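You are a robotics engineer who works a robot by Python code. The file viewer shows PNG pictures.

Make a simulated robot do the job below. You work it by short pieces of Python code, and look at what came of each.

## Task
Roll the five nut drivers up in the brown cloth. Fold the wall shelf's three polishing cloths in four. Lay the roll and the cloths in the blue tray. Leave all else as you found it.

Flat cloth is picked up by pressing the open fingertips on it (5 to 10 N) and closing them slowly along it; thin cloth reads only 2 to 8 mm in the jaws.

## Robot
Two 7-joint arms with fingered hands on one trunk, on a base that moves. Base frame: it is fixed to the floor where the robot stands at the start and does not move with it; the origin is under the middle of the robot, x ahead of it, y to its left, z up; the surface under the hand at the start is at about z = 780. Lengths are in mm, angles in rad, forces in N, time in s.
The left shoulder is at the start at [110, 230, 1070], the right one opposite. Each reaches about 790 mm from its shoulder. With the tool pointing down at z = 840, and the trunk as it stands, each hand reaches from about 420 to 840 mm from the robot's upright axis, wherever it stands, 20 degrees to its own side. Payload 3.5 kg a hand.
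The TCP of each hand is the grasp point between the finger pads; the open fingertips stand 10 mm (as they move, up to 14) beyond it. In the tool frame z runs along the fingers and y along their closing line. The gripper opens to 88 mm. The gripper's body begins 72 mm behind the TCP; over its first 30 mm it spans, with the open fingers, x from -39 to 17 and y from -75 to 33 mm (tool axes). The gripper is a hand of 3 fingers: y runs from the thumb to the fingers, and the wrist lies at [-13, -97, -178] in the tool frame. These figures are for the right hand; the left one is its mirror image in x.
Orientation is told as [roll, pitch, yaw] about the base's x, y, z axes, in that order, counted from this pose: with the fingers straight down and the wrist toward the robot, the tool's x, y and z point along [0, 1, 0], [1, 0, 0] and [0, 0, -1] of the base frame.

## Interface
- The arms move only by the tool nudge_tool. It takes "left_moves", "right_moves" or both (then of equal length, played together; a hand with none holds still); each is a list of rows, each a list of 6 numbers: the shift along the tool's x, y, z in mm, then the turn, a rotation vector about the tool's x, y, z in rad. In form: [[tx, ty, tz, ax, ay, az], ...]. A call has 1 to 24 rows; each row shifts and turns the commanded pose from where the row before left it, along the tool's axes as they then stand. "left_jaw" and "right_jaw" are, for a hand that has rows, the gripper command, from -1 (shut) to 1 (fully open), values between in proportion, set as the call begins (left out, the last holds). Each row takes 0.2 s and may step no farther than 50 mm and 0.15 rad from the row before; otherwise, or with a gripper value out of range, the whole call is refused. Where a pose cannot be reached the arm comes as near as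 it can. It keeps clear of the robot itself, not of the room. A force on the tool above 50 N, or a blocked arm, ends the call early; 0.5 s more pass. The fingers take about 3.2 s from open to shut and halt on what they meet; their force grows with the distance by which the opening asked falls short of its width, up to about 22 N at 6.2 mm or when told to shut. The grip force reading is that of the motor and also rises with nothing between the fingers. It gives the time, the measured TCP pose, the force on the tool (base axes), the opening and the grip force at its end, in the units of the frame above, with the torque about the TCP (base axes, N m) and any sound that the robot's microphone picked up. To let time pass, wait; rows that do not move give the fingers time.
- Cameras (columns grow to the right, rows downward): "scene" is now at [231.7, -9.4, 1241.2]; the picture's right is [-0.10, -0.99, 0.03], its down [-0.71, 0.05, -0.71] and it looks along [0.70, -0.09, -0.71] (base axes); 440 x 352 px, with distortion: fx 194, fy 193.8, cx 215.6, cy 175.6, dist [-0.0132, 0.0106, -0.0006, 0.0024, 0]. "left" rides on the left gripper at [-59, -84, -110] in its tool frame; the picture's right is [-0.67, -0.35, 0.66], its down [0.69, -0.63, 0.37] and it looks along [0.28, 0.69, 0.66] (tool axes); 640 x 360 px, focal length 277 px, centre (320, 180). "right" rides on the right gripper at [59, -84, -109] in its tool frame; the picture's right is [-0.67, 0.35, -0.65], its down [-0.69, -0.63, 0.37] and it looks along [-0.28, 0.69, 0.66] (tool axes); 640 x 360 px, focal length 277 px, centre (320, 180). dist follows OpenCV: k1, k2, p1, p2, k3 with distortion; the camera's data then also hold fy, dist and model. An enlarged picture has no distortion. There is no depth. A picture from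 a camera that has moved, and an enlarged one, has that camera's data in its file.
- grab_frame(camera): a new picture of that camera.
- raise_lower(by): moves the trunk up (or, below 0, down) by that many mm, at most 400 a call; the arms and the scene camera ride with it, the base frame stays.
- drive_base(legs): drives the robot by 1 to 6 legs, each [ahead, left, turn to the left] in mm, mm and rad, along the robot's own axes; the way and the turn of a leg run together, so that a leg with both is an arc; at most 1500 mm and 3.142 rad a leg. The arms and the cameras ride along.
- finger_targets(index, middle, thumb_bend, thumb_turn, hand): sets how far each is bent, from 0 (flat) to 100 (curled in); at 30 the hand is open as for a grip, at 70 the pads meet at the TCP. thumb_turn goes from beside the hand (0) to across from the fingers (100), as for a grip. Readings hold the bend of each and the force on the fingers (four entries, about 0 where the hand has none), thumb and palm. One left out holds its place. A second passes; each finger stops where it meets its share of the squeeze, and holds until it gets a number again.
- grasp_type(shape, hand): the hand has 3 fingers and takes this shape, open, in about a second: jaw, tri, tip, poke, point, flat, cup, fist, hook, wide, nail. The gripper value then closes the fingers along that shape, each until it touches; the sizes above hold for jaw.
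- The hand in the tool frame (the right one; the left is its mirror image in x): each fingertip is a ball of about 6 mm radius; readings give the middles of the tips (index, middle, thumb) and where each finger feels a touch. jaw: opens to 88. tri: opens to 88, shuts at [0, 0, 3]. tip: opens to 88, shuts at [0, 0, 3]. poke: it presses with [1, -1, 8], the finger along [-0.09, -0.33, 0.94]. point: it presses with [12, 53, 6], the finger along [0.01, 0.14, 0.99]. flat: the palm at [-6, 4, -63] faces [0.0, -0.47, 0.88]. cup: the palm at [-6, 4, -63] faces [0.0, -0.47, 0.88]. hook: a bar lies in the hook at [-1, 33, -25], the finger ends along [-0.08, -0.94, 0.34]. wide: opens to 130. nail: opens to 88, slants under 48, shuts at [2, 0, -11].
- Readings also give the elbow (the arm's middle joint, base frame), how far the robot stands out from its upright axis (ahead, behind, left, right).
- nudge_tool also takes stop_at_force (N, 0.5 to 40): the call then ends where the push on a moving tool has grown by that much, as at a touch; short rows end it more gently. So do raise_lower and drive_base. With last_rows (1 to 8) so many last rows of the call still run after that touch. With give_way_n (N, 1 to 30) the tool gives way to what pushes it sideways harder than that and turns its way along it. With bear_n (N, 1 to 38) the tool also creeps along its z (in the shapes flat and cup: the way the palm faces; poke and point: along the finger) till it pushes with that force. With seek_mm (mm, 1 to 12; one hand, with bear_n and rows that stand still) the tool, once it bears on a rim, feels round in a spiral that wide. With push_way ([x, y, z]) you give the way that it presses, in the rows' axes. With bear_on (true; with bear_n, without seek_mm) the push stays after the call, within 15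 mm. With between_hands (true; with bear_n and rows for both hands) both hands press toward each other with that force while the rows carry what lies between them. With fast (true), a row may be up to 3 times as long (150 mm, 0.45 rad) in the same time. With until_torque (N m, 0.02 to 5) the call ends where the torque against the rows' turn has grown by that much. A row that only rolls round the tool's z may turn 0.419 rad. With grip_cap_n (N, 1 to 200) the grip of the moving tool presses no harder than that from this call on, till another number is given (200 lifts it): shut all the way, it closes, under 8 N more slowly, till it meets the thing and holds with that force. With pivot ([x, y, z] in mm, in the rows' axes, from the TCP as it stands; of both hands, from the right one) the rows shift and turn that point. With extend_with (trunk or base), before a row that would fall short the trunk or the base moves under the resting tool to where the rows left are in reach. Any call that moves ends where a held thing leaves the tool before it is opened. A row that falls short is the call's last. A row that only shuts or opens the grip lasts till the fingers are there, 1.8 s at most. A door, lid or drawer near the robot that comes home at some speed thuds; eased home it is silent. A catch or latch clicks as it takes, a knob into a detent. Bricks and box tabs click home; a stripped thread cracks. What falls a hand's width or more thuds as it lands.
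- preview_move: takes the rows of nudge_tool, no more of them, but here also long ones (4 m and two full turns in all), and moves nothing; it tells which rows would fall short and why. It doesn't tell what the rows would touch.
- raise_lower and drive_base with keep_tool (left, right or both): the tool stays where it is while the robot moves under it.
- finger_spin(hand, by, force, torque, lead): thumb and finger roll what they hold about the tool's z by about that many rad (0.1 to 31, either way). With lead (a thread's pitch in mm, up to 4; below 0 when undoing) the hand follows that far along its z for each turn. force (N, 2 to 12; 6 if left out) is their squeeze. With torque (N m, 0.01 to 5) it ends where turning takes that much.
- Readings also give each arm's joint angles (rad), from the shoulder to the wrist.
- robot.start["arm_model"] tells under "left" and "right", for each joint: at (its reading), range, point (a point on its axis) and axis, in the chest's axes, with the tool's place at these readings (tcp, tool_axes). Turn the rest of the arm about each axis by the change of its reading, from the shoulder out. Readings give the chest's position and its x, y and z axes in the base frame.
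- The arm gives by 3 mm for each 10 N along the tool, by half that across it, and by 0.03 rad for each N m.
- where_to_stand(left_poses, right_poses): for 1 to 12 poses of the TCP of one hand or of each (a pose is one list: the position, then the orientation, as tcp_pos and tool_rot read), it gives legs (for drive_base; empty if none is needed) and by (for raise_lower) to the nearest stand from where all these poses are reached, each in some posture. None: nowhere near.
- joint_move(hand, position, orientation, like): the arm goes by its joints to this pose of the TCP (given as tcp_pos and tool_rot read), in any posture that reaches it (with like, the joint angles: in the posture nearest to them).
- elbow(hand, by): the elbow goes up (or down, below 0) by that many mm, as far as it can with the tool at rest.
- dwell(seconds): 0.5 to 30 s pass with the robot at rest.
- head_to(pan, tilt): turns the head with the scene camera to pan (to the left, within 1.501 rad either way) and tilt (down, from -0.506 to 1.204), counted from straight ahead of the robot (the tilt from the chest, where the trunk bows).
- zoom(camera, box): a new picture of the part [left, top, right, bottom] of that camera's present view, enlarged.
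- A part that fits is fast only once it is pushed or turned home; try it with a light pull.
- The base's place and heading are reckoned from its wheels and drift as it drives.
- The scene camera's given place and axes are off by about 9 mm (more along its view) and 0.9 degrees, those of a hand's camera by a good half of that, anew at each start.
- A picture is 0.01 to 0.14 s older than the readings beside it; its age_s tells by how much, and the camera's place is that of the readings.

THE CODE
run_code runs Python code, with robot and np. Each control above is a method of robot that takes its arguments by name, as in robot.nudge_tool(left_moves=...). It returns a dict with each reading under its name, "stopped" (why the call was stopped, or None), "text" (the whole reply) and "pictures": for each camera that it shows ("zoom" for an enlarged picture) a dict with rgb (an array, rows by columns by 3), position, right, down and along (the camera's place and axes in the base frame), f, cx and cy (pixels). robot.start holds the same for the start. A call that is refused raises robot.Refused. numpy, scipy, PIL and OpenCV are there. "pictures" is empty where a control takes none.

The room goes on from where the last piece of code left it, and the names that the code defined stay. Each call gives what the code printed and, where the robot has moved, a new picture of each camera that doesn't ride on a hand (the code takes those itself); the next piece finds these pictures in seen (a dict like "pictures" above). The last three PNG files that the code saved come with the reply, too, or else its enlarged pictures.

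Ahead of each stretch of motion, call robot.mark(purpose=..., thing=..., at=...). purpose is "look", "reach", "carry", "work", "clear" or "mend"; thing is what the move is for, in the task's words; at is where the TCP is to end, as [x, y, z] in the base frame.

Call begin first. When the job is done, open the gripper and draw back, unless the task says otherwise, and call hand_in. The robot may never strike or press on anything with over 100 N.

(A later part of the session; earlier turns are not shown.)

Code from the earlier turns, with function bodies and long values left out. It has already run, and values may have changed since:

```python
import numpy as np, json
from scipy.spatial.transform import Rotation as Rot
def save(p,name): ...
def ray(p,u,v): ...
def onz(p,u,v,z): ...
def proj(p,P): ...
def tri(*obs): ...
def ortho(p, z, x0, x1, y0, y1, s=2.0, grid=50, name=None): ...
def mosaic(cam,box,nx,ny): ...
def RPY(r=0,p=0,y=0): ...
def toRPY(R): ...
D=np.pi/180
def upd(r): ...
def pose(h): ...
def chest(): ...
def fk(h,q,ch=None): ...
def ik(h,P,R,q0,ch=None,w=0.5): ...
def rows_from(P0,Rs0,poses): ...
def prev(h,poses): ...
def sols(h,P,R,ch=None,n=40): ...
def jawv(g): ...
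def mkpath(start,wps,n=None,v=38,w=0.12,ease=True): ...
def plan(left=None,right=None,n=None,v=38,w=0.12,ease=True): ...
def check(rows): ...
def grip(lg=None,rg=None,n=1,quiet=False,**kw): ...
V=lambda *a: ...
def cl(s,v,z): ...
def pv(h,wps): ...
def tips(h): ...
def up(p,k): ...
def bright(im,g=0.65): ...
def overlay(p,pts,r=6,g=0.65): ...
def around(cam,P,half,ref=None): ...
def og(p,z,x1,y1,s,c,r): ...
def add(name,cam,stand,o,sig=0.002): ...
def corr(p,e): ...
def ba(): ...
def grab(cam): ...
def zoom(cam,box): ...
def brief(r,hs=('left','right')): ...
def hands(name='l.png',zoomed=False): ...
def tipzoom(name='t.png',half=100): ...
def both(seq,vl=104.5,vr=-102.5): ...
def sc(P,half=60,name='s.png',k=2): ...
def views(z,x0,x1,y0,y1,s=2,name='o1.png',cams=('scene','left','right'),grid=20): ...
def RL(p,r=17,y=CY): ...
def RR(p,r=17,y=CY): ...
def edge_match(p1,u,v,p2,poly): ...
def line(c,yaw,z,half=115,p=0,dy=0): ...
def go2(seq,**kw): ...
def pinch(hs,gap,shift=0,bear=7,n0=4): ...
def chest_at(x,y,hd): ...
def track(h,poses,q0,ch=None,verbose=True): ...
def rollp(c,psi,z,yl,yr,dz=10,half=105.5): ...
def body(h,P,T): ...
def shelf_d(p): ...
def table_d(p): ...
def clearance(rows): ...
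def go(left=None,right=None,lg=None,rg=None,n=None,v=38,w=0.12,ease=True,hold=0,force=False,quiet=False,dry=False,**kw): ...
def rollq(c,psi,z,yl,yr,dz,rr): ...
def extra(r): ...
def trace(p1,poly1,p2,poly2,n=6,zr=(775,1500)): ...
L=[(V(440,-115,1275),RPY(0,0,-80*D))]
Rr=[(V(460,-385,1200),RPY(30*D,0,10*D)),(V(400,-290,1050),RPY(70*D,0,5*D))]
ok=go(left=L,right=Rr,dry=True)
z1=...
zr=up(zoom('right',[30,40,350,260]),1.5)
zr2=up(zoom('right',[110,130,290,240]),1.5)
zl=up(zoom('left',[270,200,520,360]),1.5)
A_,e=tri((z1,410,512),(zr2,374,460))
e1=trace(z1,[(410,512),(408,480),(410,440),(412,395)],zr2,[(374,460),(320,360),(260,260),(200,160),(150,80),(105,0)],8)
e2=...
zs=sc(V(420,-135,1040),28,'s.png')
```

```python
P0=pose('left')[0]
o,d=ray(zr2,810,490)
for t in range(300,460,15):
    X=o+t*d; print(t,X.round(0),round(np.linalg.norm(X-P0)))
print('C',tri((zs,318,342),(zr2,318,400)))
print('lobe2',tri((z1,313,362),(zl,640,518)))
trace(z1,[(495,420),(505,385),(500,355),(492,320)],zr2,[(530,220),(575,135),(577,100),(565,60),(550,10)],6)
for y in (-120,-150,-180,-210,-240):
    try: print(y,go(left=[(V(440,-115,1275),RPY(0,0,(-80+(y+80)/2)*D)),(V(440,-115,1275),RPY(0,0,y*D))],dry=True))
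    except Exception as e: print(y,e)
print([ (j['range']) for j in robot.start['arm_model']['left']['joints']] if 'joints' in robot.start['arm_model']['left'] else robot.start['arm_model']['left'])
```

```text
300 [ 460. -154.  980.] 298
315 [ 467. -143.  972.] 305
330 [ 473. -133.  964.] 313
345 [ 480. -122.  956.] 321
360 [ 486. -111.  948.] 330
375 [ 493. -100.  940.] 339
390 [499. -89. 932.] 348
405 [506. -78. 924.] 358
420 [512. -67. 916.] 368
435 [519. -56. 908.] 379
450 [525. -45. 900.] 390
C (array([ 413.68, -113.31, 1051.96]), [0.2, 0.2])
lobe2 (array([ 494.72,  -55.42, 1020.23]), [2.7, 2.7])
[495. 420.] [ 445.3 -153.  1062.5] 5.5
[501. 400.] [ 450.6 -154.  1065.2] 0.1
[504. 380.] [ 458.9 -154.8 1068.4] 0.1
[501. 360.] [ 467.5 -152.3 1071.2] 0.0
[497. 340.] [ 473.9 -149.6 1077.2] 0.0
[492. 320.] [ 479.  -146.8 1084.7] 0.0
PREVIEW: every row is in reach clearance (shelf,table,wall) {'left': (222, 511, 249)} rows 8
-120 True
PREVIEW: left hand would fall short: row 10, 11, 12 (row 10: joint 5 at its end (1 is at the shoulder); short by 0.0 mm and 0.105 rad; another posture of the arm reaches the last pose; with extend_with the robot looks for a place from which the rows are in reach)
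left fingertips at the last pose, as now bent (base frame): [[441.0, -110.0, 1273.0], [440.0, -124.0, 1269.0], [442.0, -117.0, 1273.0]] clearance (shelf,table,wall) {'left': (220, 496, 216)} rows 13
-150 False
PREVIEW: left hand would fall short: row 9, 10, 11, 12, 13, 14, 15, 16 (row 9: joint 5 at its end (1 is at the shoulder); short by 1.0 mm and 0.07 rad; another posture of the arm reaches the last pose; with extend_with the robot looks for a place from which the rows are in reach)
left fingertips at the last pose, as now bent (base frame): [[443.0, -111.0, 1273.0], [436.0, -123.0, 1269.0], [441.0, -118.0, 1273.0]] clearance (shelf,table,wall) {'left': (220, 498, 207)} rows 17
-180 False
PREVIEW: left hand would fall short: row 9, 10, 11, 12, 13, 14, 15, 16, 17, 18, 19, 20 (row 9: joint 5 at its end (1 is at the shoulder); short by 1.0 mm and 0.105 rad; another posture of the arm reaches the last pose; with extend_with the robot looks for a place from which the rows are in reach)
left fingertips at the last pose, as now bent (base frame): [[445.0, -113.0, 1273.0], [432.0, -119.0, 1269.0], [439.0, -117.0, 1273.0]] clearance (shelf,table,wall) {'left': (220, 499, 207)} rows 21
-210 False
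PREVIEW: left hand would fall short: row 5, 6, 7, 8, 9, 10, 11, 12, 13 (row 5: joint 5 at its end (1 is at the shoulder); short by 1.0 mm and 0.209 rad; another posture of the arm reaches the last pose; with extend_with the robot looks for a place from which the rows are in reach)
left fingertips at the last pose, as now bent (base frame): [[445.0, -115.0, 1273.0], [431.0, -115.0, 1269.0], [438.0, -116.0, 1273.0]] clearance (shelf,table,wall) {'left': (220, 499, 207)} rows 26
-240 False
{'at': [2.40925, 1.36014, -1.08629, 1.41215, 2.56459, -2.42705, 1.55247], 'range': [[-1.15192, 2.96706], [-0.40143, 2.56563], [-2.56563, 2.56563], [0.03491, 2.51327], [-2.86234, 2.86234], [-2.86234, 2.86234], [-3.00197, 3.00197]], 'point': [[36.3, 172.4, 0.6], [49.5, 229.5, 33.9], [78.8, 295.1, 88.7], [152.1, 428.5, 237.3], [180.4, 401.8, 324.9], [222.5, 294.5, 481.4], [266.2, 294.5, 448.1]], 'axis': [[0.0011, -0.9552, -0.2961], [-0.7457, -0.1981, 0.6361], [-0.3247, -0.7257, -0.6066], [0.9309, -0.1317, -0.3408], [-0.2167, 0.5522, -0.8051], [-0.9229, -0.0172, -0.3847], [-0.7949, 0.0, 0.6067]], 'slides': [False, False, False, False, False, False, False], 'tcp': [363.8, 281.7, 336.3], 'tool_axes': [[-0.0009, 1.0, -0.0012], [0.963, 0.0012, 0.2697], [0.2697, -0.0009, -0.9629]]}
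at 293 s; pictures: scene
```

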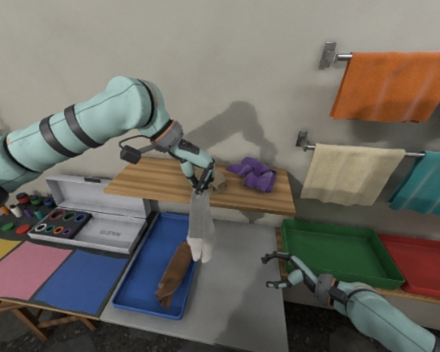

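```python
def PU(az,al):
    m=V(np.cos(az*D),np.sin(az*D),0); u=V(0,0,1)
    z=np.cos(al*D)*m+np.sin(al*D)*u; y=np.sin(al*D)*m-np.cos(al*D)*u
    return np.c_[np.cross(y,z),y,z]
L=[(V(430,-105,1285),RPY(0,0,-115*D))]
Rr=[(V(420,-225,1050),PU(75,45))]
ok=go(left=L,right=Rr,dry=True)
```

```text
PREVIEW: every row is in reach clearance (shelf,table,wall) {'left': (227, 517, 267), 'right': (97, 156, 324)} rows 18
at 293 s; pictures: scene
```

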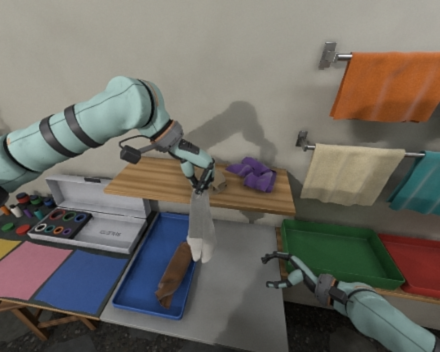

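```python
robot.mark(purpose="reach",thing="white polishing cloth, second corner",at=[420,-225,1050])
r=go(left=L,right=Rr,rg=36,hold=3)
z1=sc(V(430,-130,1070),45,'s.png'); l,rr=hands()
```

```text
>> left_mean force: [-0.41, -0.19, -0.73]
right_mean force: [-2.92, -3.82, 3.18]
t=296.8 stopped=None
 l p=[429.6, -104.5, 1284.7] rpy=[   0.1   -0.2 -114.8] F=[-0.2, -0.4, -0.8] gap=0.0 gf=9.5 ff=[0.0, 0.0, 0.1, 0.0, 0.0, 0.0] q=[ 1.34  0.96 -0.77  1.7   2.74 -1.89 -0.23] el=[327.0, 193.0, 1349.0]
 r p=[419.5, -225.1, 1049.9] rpy=[-179.9   45.1   75.1] F=[-2.8, -3.8, 3.1] gap=36.4 gf=0.1 ff=[0.0, 0.0, 0.1, 0.0, 0.1, 0.0] q=[ 0.2   0.39 -0.59  1.53  2.54 -0.95  1.55] el=[106.0, -542.0, 1048.0]
at 297 s; pictures: scene, s.png, l.png
```

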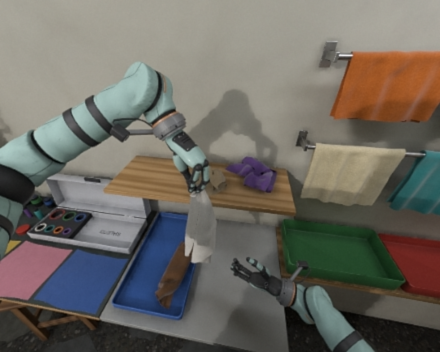

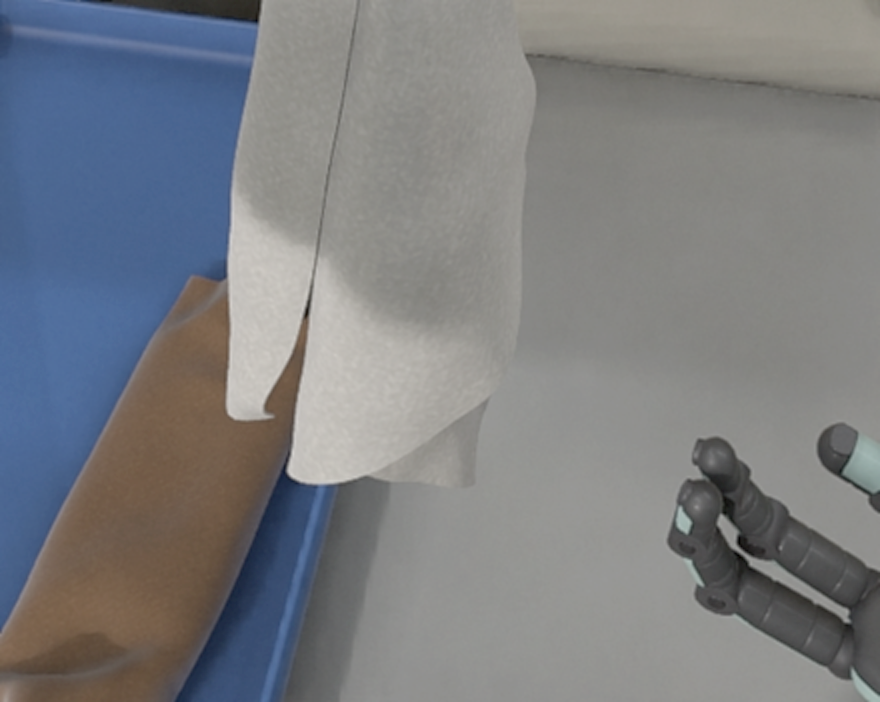

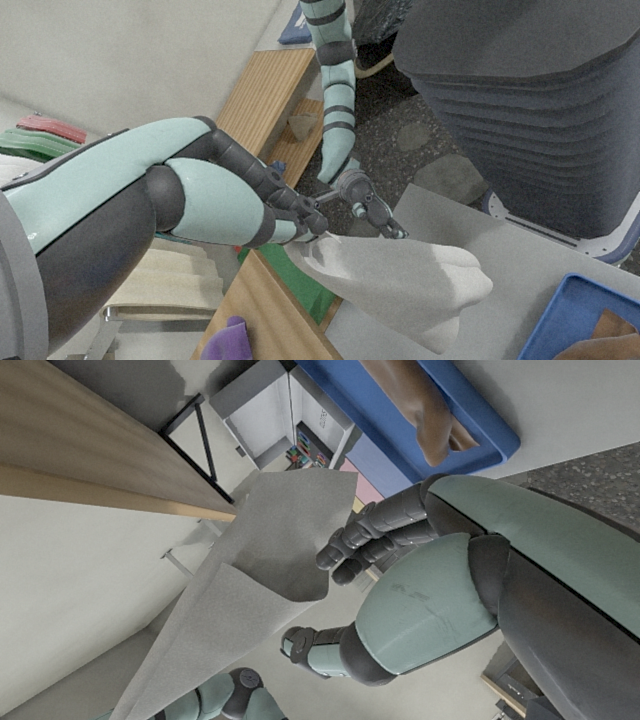

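```python
zr=up(zoom('right',[120,100,380,300]),1.5); save(bright(zr['rgb']),'r.png')
zr2=up(zoom('right',[180,170,340,260]),1.5); save(bright(zr2['rgb']),'r2.png')
zs=sc(V(435,-145,1095),26,'s.png')
```

```text
at 297 s; pictures: r.png, r2.png, s.png
```

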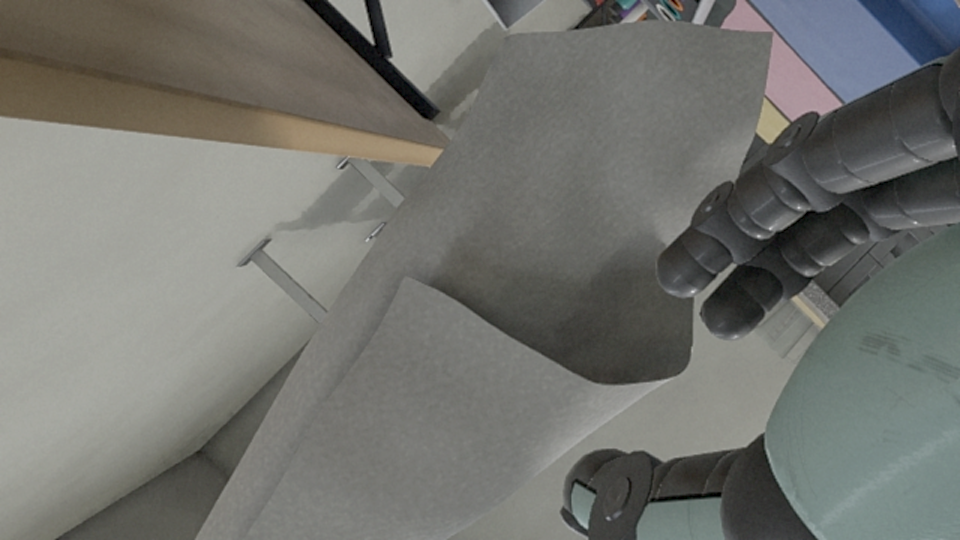

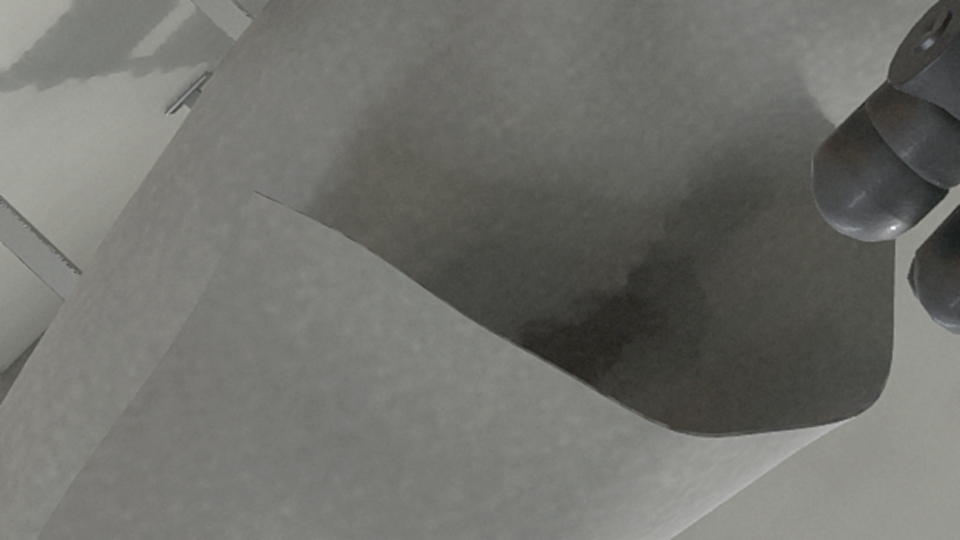

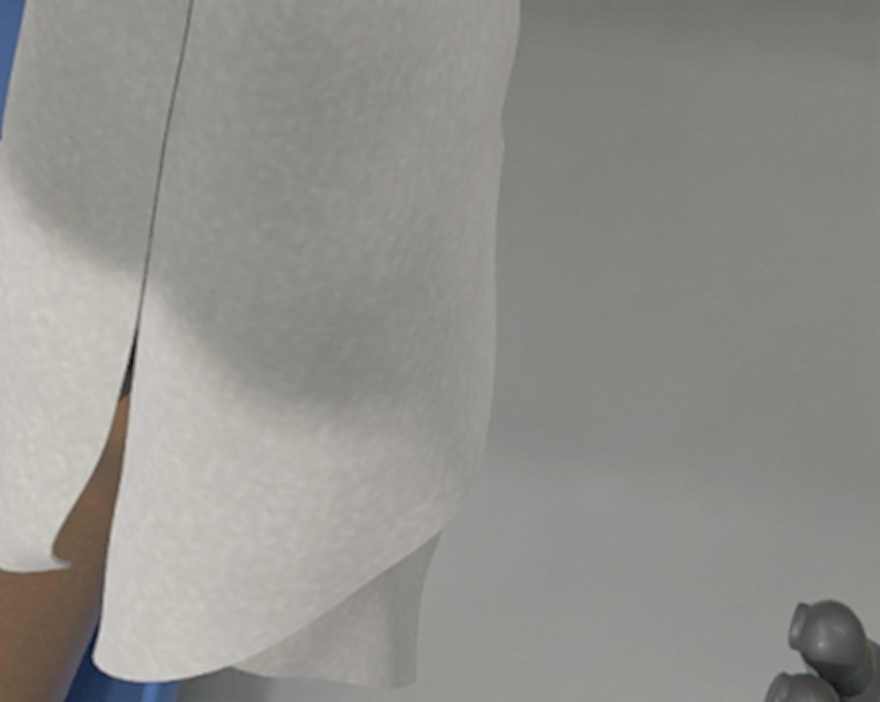

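```python
print('A',tri((zs,503,146),(zr2,257,191)))
print('D',tri((zs,415,685),(zr,772,32)))
trace(zs,[(95,660),(150,682),(220,667),(300,628),(380,575),(440,532),(475,475),(492,400),(497,300),(498,220),(503,146)],zr2,[(885,385),(855,415),(790,430),(700,436),(660,423),(590,385),(480,323),(400,273),(340,233),(257,191)],14)
print(zr['position'])
# shadow of flap on inner sheet
```

```text
A (array([ 479.  , -148.46, 1091.86]), [0.2, 0.2])
D (array([ 454.09, -135.27,  964.67]), [1.6, 1.6])
[ 95. 660.] [ 394.7  -93.  1064.1] 0.0
[151. 682.] [ 396.  -101.4 1057.8] 0.5
[211. 669.] [ 398.  -110.7 1059.2] 0.2
[266. 645.] [ 400.5 -119.3 1064.1] 0.3
[319. 616.] [ 404.4 -127.2 1067. ] 0.1
[369. 582.] [ 408.9 -134.7 1070.1] 0.2
[419. 547.] [ 414.  -142.  1073.5] 0.2
[458. 503.] [ 420.6 -147.6 1076.6] 0.3
[481. 447.] [ 429.1 -150.3 1078.7] 0.2
[493. 388.] [ 438.8 -151.1 1081.1] 0.2
[496. 328.] [ 448.2 -150.5 1083.8] 0.1
[497. 267.] [ 458.2 -149.7 1086.3] 0.1
[499. 206.] [ 468.8 -148.8 1088.6] 0.2
[503. 146.] [ 478.7 -148.4 1091.9] 0.0
[ 443.05 -362.74 1032.12]
at 297 s; pictures: none, as the robot has not moved
```

```python
robot.mark(purpose="reach",thing="white polishing cloth, second corner",at=[463,-149,1099])
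Rg=PU(85,55)
Rr=[(V(442,-162,1056),Rg),(V(449,-150,1075),Rg),(V(454,-149.5,1092),Rg),(V(463,-149,1099),Rg)]
r=go(right=Rr,rg=26,v=16,hold=2)
zs=sc(V(445,-145,1095),26,'s.png'); zr=up(around('right',pose('right')[0],90),1.5); save(bright(zr['rgb']),'r.png')
```

```text
>> left_mean force: [-0.24, 0.07, -0.38]
right_mean force: [-3.26, -3.92, 2.22]
t=299.3 stopped=None
 r p=[464.1, -147.7, 1099.7] rpy=[-179.7   34.9   85.1] F=[-3.3, -4.2, 2.5] gap=24.8 gf=0.1 ff=[0.0, 0.0, 0.1, 0.1, 0.1, 0.0] q=[ 0.45  0.13 -0.54  1.19  2.67 -1.21  1.6 ] el=[183.0, -460.0, 1061.0]
at 300 s; pictures: scene, s.png, r.png
```

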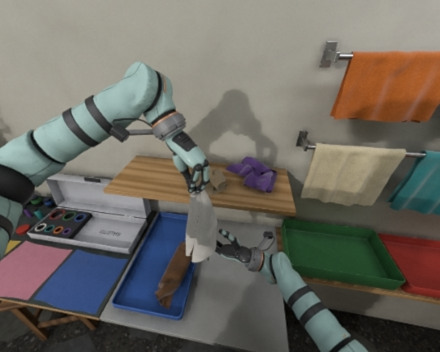

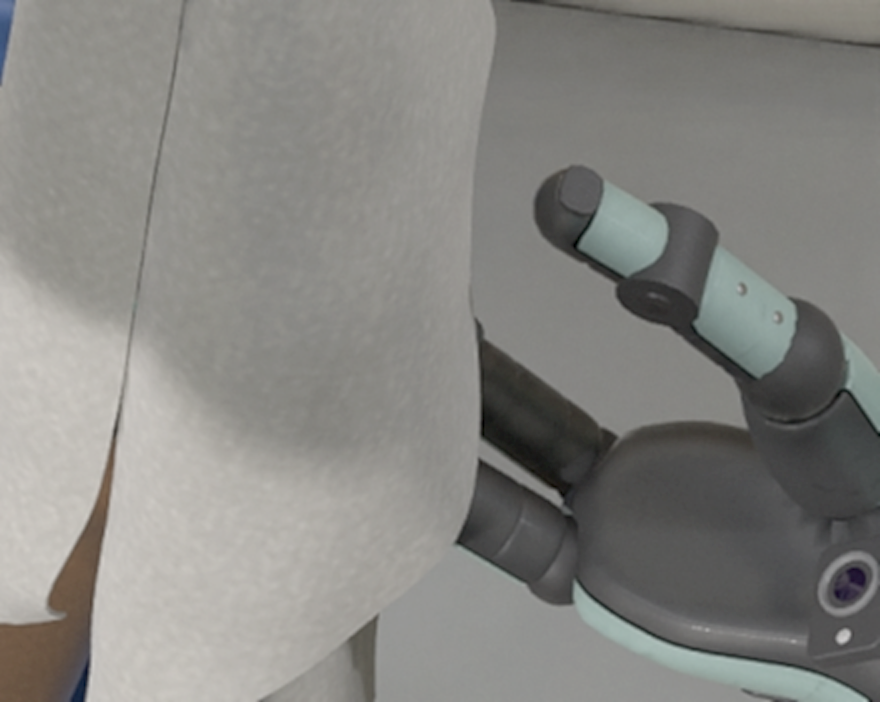

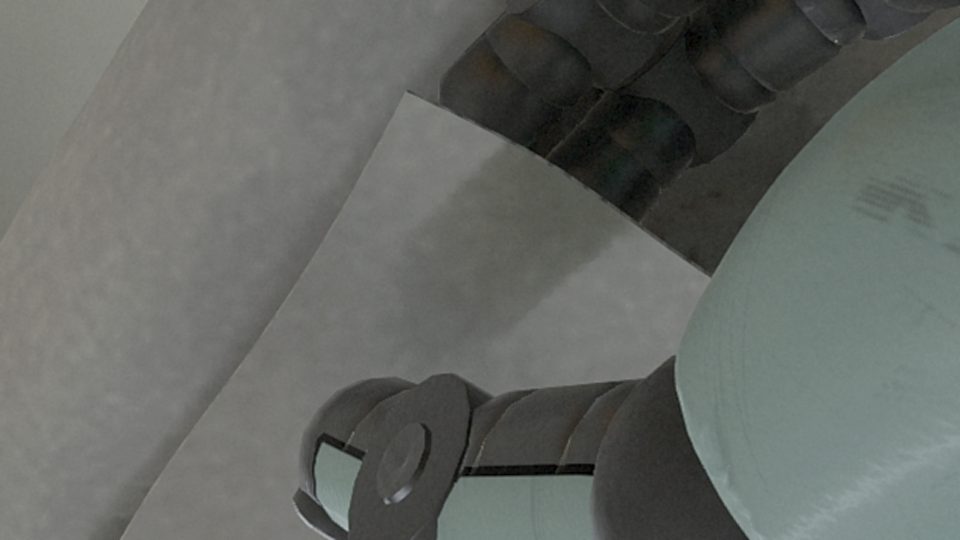

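```python
A_,e=tri((zs,472,286),(zr,407,92)); p,R=pose('right'); print(A_,e,'tool',R.T@(A_-p))
print(tips('right'))
for uv in [(550,160),(640,222),(330,240)]:
    o,d=ray(zr,*uv); t=(A_[1]-1-o[1])/d[1]; print(o+t*d)
```

```text
[ 474.91 -146.32 1088.11] [8.2, 8.2] tool [10.7   8.52 -8.13]
[[ 470.62 -130.45 1091.92]
 [ 456.27 -130.4  1091.99]
 [ 462.21 -161.67 1113.43]]
[ 467.91 -147.32 1087.71]
[ 457.53 -147.32 1085.79]
[ 476.22 -147.32 1107.98]
at 300 s; pictures: none, as the robot has not moved
```

```python
robot.mark(purpose="reach",thing="white polishing cloth, second corner",at=[463,-147,1102])
r=go(right=[(V(463,-147.5,1102),Rg)],rg=0,n=2,hold=5)
zr=up(around('right',pose('right')[0],70),1.5); save(bright(zr['rgb']),'r.png')
```

```text
>> left_mean force: [-0.29, 0.1, -0.33]
right_mean force: [-2.0, -3.7, 4.04]
t=302.0 stopped=None
 r p=[462.7, -147.7, 1101.3] rpy=[179.8  34.8  84.8] F=[-2.1, -3.8, 4.1] gap=0.0 gf=21.8 ff=[0.0, 0.0, 0.0, 0.0, 0.0, 0.1] q=[ 0.45  0.13 -0.54  1.2   2.66 -1.2   1.6 ] el=[182.0, -460.0, 1061.0]
at 302 s; pictures: scene, r.png
```

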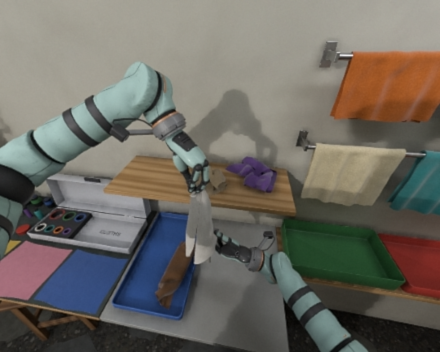

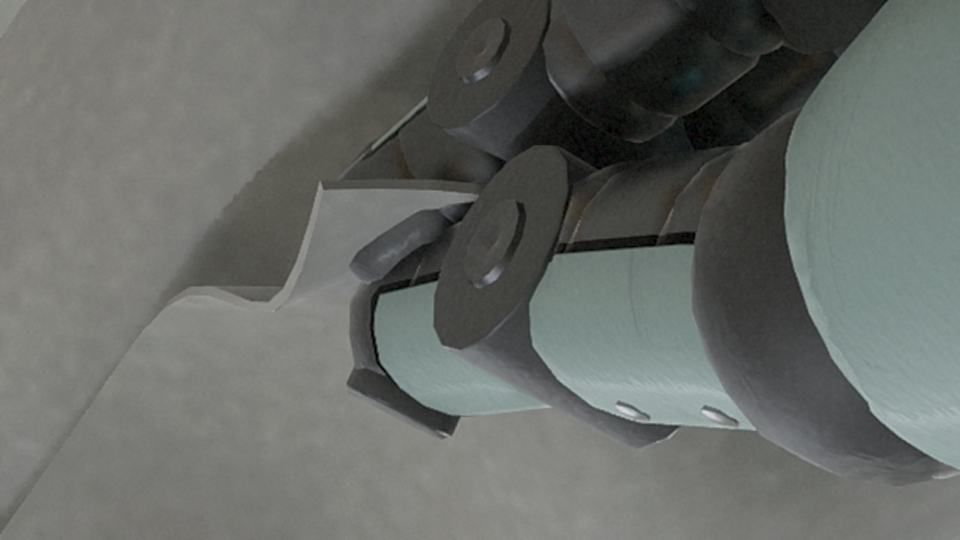

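```python
robot.mark(purpose="work",thing="white polishing cloth, spread out",at=[450,-300,1150])
from scipy.spatial.transform import Slerp
def mix(Ra,Rb,t): return Slerp([0,1],Rot.from_matrix([Ra,Rb]))(t).as_matrix()
H=RPY(80*D,0,0)
L=[(V(434,-105,1258),RPY(0,0,-110*D)),(V(442,-110,1205),RPY(0,0,-103*D)),(V(455,-115,1150),RPY(0,0,-95*D))]
Rr=[(V(455,-213,1113),mix(Rg,H,0.5)),(V(448,-275,1127),H),(V(445,-298,1150),RPY(40*D,0,-3*D))]
ok=go(left=L,right=Rr,dry=True)
rows,n=plan(L,Rr)
def dists(rows):
    P={}
    for h in rows:
        p,T=pose(h); o=[]
        for x in rows[h]:
            p=p+T@np.array(x[:3]); T=T@Rot.from_rotvec(x[3:]).as_matrix(); o.append(p)
        P[h]=np.array(o)
    return np.linalg.norm(P['left']-P['right'],axis=1).round(0)
print(dists(rows))
```

```text
PREVIEW: every row is in reach clearance (shelf,table,wall) {'left': (109, 415, 268), 'right': (29, 177, 261)} rows 24
[189. 185. 180. 176. 172. 169. 167. 164. 163. 162. 163. 164. 166. 168. 170. 172. 174. 175. 177. 178. 180. 181. 183. 183.]
at 302 s; pictures: scene
```

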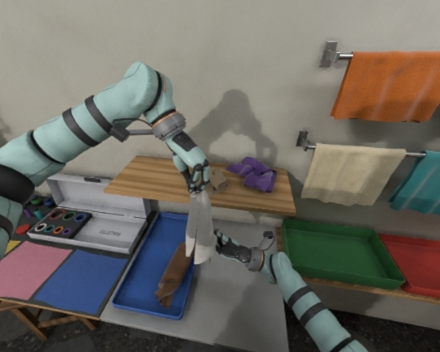

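```python
r=go(left=L,right=Rr,hold=2)
z1=sc(V(450,-205,1050),70,'s.png'); l,rr=hands(); a,b=tipzoom()
```

```text
>> left_mean force: [-2.01, -0.92, 0.69]
right_mean force: [2.23, 0.14, -0.7]
t=308.3 stopped=None
 l p=[455.7, -116.0, 1149.7] rpy=[  0.   -0.1 -94.8] F=[-2.0, -0.7, 0.8] gap=0.0 gf=9.7 ff=[0.0, 0.0, 0.0, 0.0, 0.0, 0.0] q=[ 1.03  0.91 -0.79  1.8   2.19 -1.52 -0.18] el=[308.0, 206.0, 1265.0]
 r p=[445.5, -298.8, 1151.0] rpy=[39.9 -0.1 -2.9] F=[2.3, 0.0, -0.7] gap=0.0 gf=21.5 ff=[0.0, 0.1, 0.0, 0.0, 0.0, 0.0] q=[ 0.55  0.73 -0.47  2.24  1.21 -1.5   1.74] el=[194.0, -624.0, 1144.0]
at 309 s; pictures: scene, s.png, l.png, t.png
```

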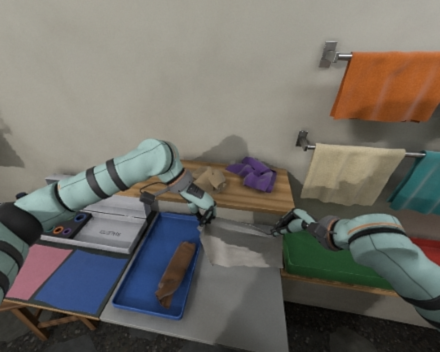

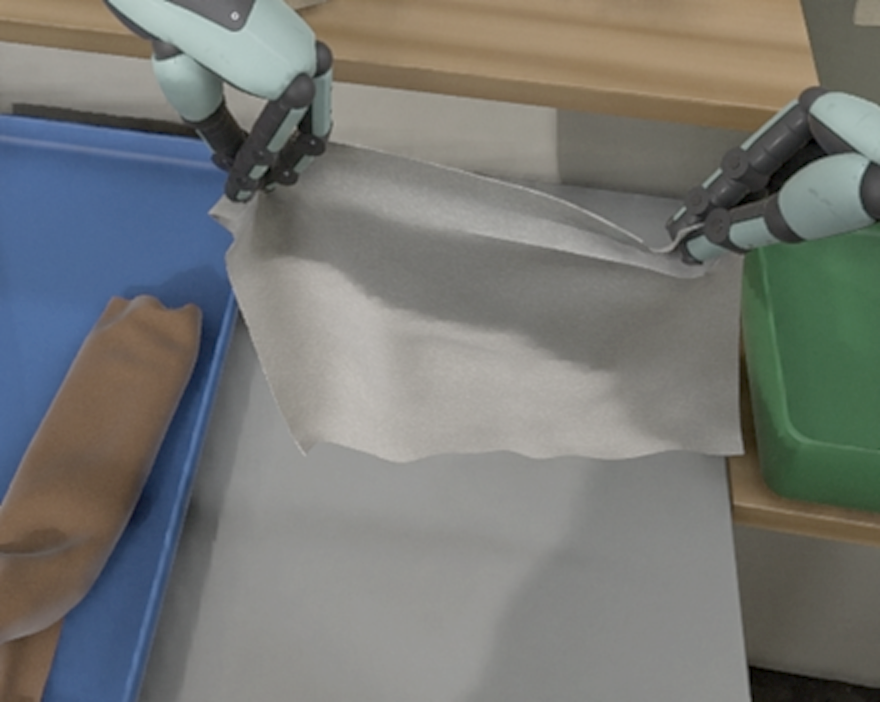

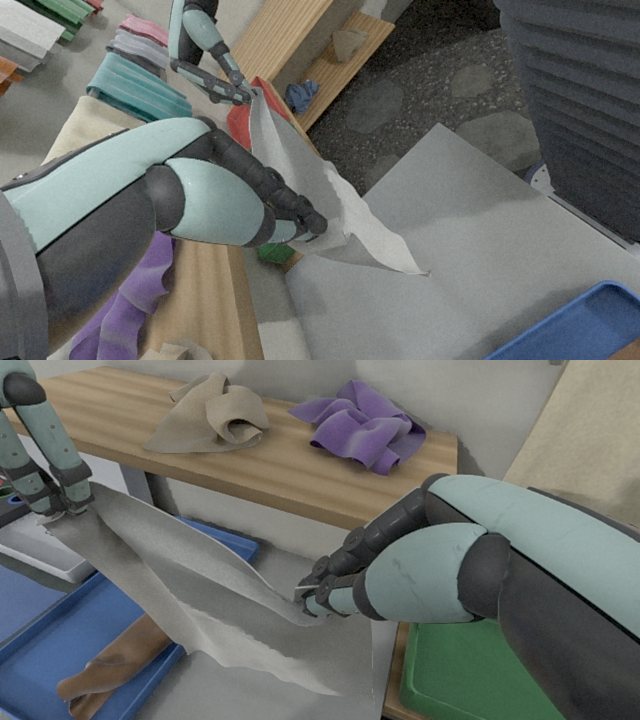

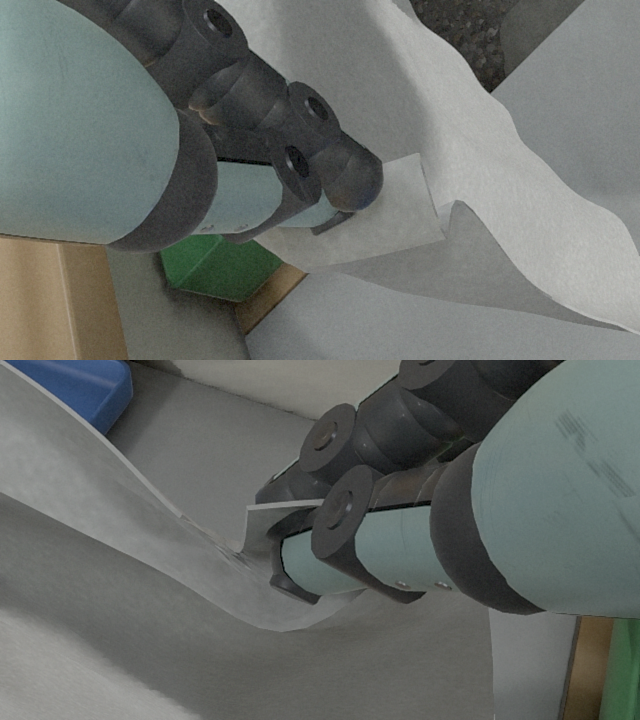

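```python
zl=up(around('left',V(450,-130,930),50),1.5); zr=up(around('right',V(450,-220,930),130),1.5)
save(bright(np.vstack([zl['rgb'],zr['rgb']])),'l.png')
print('C',tri((z1,306,455),(l,430,273)))
print('B',tri((z1,209,213),(a,419,153)))
trace(z1,[(330,142),(400,155),(480,175),(550,196),(600,222),(650,248)],rr,[(95,121),(140,138),(200,168),(240,192),(270,228),(295,242)],8)
```

```text
C (array([ 471.23, -139.74,  911.37]), [1.5, 1.5])
B (array([ 437.72, -104.25, 1149.17]), [0.7, 0.7])
[330. 142.] [ 496.5 -147.3 1131. ] 0.1
[378. 151.] [ 486.2 -169.4 1139.4] 0.0
[425. 161.] [ 479.2 -190.3 1143.4] 0.0
[472. 173.] [ 474.  -210.5 1144.6] 0.1
[519. 187.] [ 468.2 -230.  1145.2] 0.1
[564. 203.] [ 461.4 -248.5 1145.3] 0.2
[607. 226.] [ 449.9 -264.8 1147.9] 0.1
[650. 248.] [ 447.4 -283.  1139.5] 0.1
at 309 s; pictures: l.png
```

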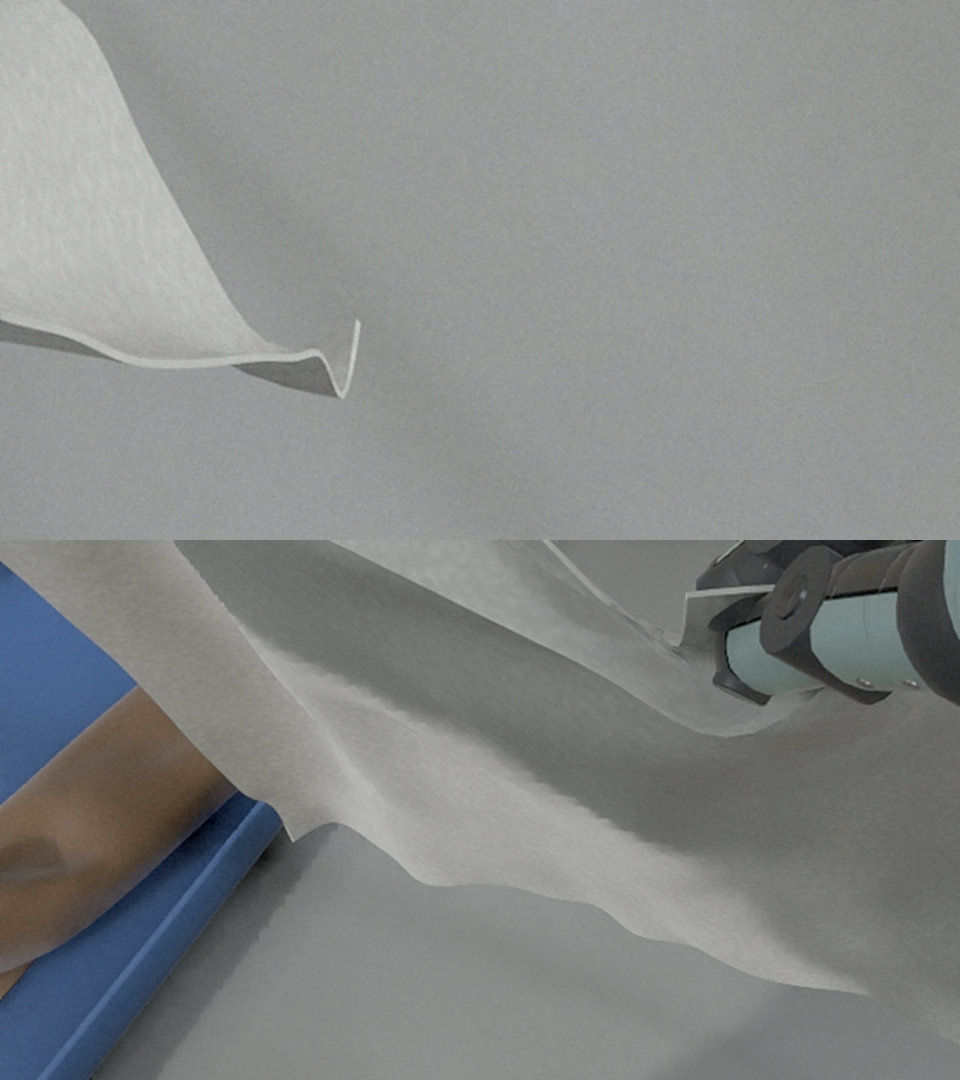

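```python
def RY(a): return Rot.from_euler('y',a*D).as_matrix()
def RX(a): return Rot.from_euler('x',a*D).as_matrix()
def RZ(a): return Rot.from_euler('z',a*D).as_matrix()
print(onz(z1,741,454,911))
yl,yr=-126,-329
L=[(V(385,yl+3,1100),RY(-8)@RPY(0,0,-108*D)),(V(350,yl,1045),RY(-15)@RPY(0,0,-115*D)),(V(415,yl,975),RY(-24)@RPY(0,0,-118*D)),(V(495,yl,905),RY(-32)@RPY(0,0,-118*D))]
Rr=[(V(380,yr+8,1100),RPY(42*D,0,0)),(V(348,yr,1045),RPY(45*D,5*D,0)),(V(413,yr,975),RPY(45*D,10*D,0)),(V(493,yr,905),RPY(45*D,10*D,0))]
ok=go(left=L,right=Rr,v=28,dry=True); print(dists(plan(L,Rr,None,28)[0]))
```

```text
[ 496.99 -373.93  911.  ]
PREVIEW: every row is in reach clearance (shelf,table,wall) {'left': (62, 155, 283), 'right': (100, 139, 242)} rows 15
[185. 190. 194. 198. 201. 203. 203. 203. 203. 203. 203. 203. 203. 203. 203.]
at 309 s; pictures: scene
```

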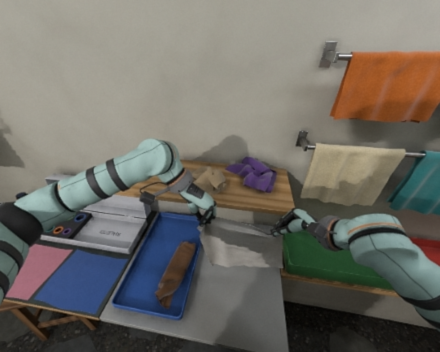

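```python
robot.mark(purpose="work",thing="white polishing cloth, first fold",at=[495,-205,905])
yl,yr=-104,-308
L=[(V(385,yl-4,1100),RY(-8)@RPY(0,0,-108*D)),(V(350,yl,1045),RY(-15)@RPY(0,0,-115*D)),(V(415,yl,975),RY(-24)@RPY(0,0,-118*D)),(V(495,yl,905),RY(-32)@RPY(0,0,-118*D))]
Rr=[(V(380,yr+2,1100),RPY(42*D,0,0)),(V(348,yr,1045),RPY(45*D,5*D,0)),(V(413,yr,975),RPY(45*D,10*D,0)),(V(493,yr,905),RPY(45*D,10*D,0))]
r=go(left=L,right=Rr,v=24,hold=1)
z1=sc(V(430,-220,820),55,'s.png'); l,rr=hands()
```

```text
t=312.7 stopped=None
 l p=[493.6, -104.2, 904.7] rpy=[  28.9   14.5 -114.5] F=[-2.7, -4.0, 2.5] gap=0.0 gf=22.0 ff=[0.1, 0.0, 0.0, 0.0, 0.0, 0.0] q=[ 0.56  0.63 -0.82  1.57  1.41 -1.14 -1.16] el=[239.0, 173.0, 1122.0]
 r p=[491.4, -307.3, 904.3] rpy=[44.9 10.1  0.1] F=[1.2, 1.6, 2.5] gap=0.0 gf=22.3 ff=[0.0, 0.1, 0.0, 0.0, 0.0, 0.0] q=[ 0.41  0.52 -0.65  1.46  1.23 -0.8   0.91] el=[164.0, -574.0, 1086.0]
at 313 s; pictures: scene, s.png, l.png
```

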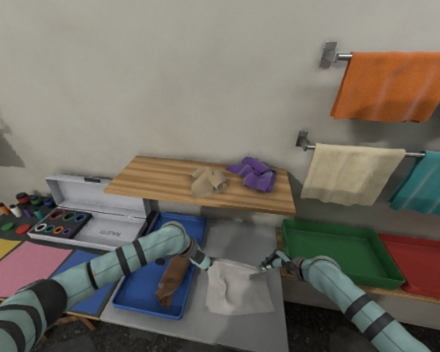

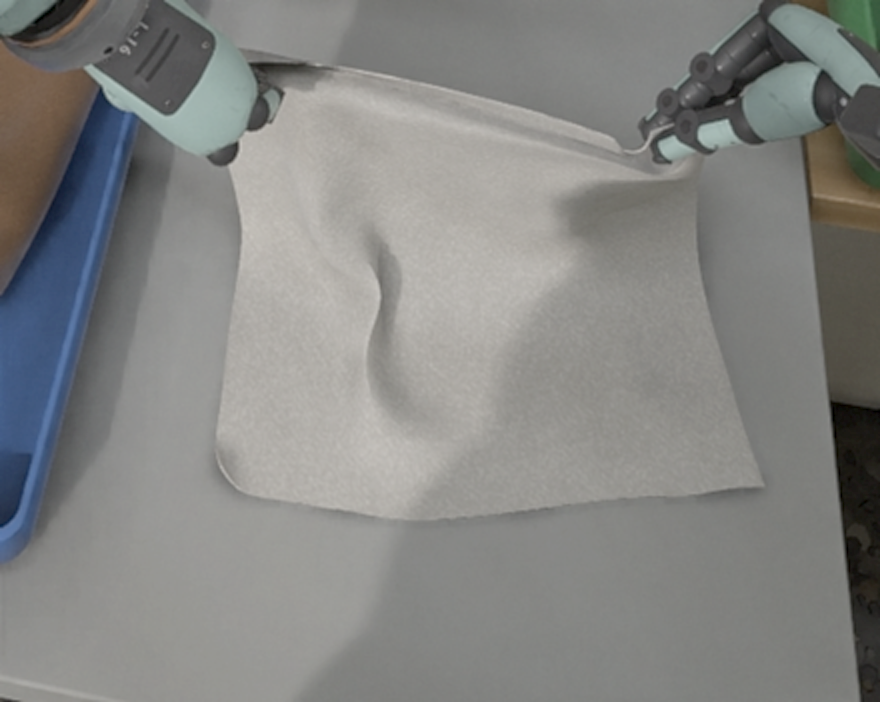

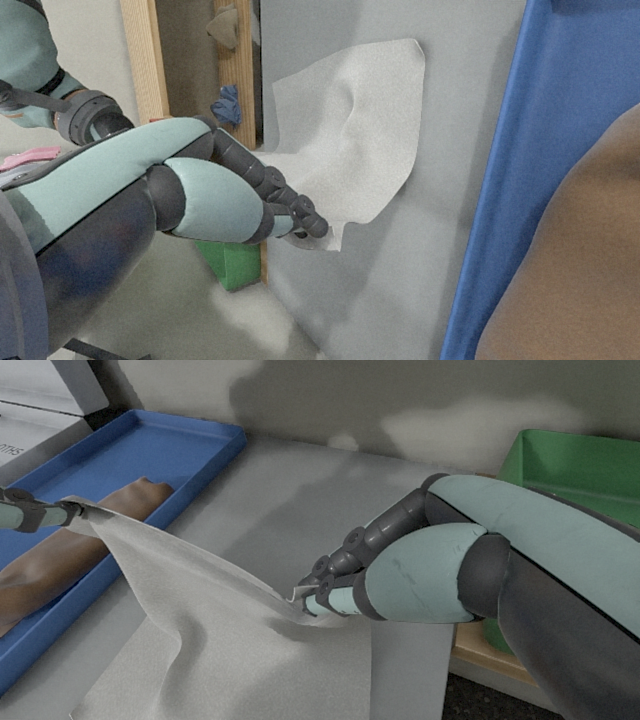

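```python
for uv in [(764,486),(600,502),(420,520),(240,492),(217,450),(228,350),(730,380),(700,270)]: print(uv,onz(z1,*uv,784).round(1))
zl=up(around('left',V(390,-120,785),50),1.5); a,b=tipzoom('t.png',70); save(bright(zl['rgb']),'l.png')
views(784,320,540,-390,-70,s=3,cams=('scene',))
```

```text
(764, 486) [ 407.8 -360.8  784. ]
(600, 502) [ 394.  -290.1  784. ]
(420, 520) [ 378.9 -213.8  784. ]
(240, 492) [ 380.7 -136.5  784. ]
(217, 450) [ 395.3 -124.3  784. ]
(228, 350) [ 435.8 -123.3  784. ]
(730, 380) [ 448.5 -351.2  784. ]
(700, 270) [ 495.8 -342.7  784. ]
at 313 s; pictures: t.png, l.png, o1.png
```

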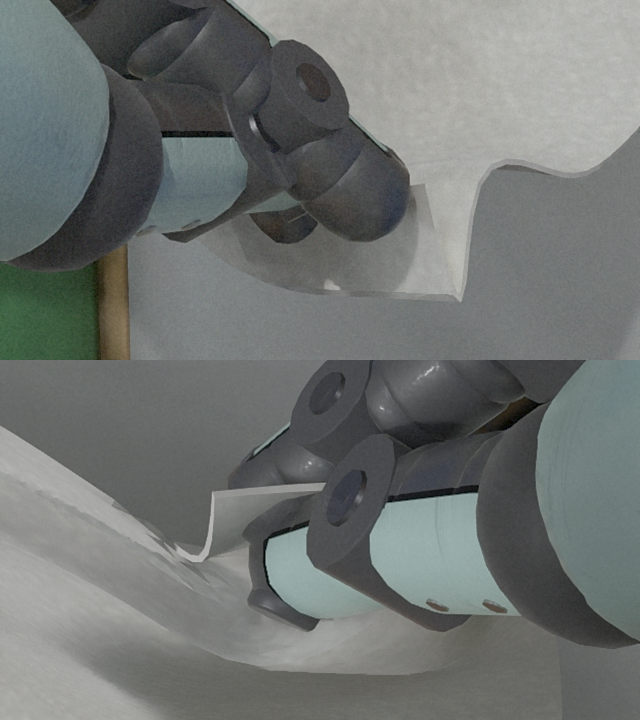

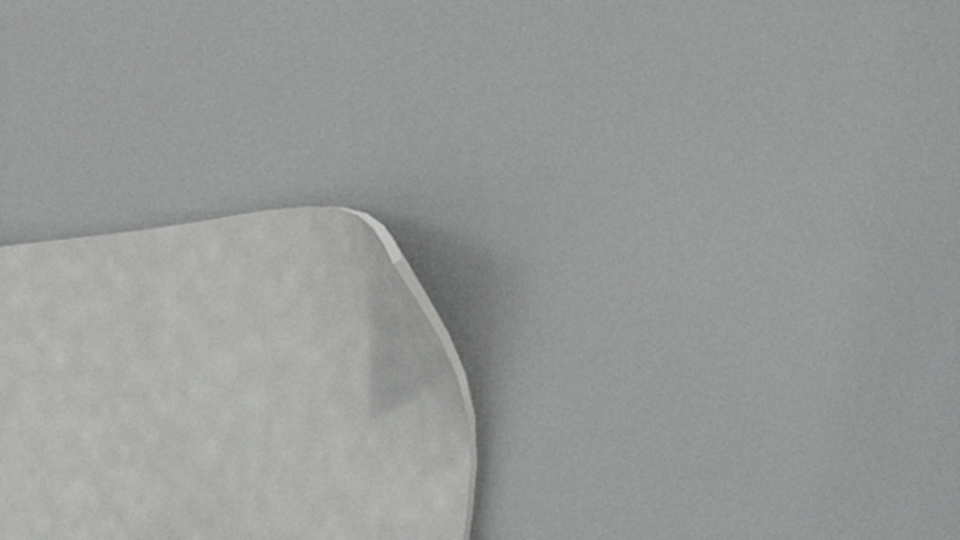

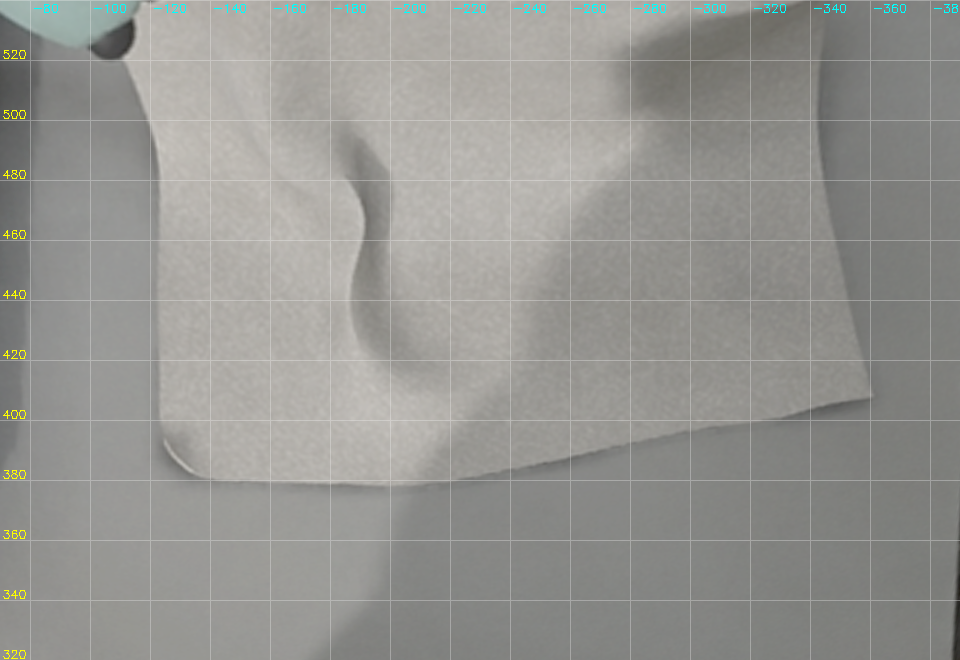

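```python
robot.mark(purpose="work",thing="white polishing cloth, first fold",at=[565,-222,878])
L=[(V(565,-116,878),RY(-40)@RPY(0,0,-122*D))]
Rr=[(V(567,-324,878),RPY(50*D,8*D,0))]
r=go(left=L,right=Rr,v=20,hold=1)
z1=sc(V(480,-220,810),55,'s.png'); l,rr=hands()
views(784,360,600,-390,-70,s=3,cams=('scene',))
```

```text
t=314.6 stopped=None
 l p=[564.4, -116.5, 877.7] rpy=[  35.5   19.8 -115.8] F=[-3.3, -4.8, 3.4] gap=0.0 gf=21.9 ff=[0.0, 0.0, 0.1, 0.1, 0.0, 0.0] q=[ 0.66  0.46 -0.79  1.21  1.37 -1.01 -1.5 ] el=[266.0, 121.0, 1119.0]
 r p=[567.3, -324.5, 877.6] rpy=[49.8  8.2 -0.3] F=[0.6, 2.4, 0.8] gap=0.0 gf=22.2 ff=[0.0, 0.0, 0.1, 0.0, 0.1, 0.0] q=[ 0.59  0.36 -0.54  0.89  1.67 -0.74  0.29] el=[220.0, -522.0, 1099.0]
at 315 s; pictures: scene, s.png, l.png, o1.png
```

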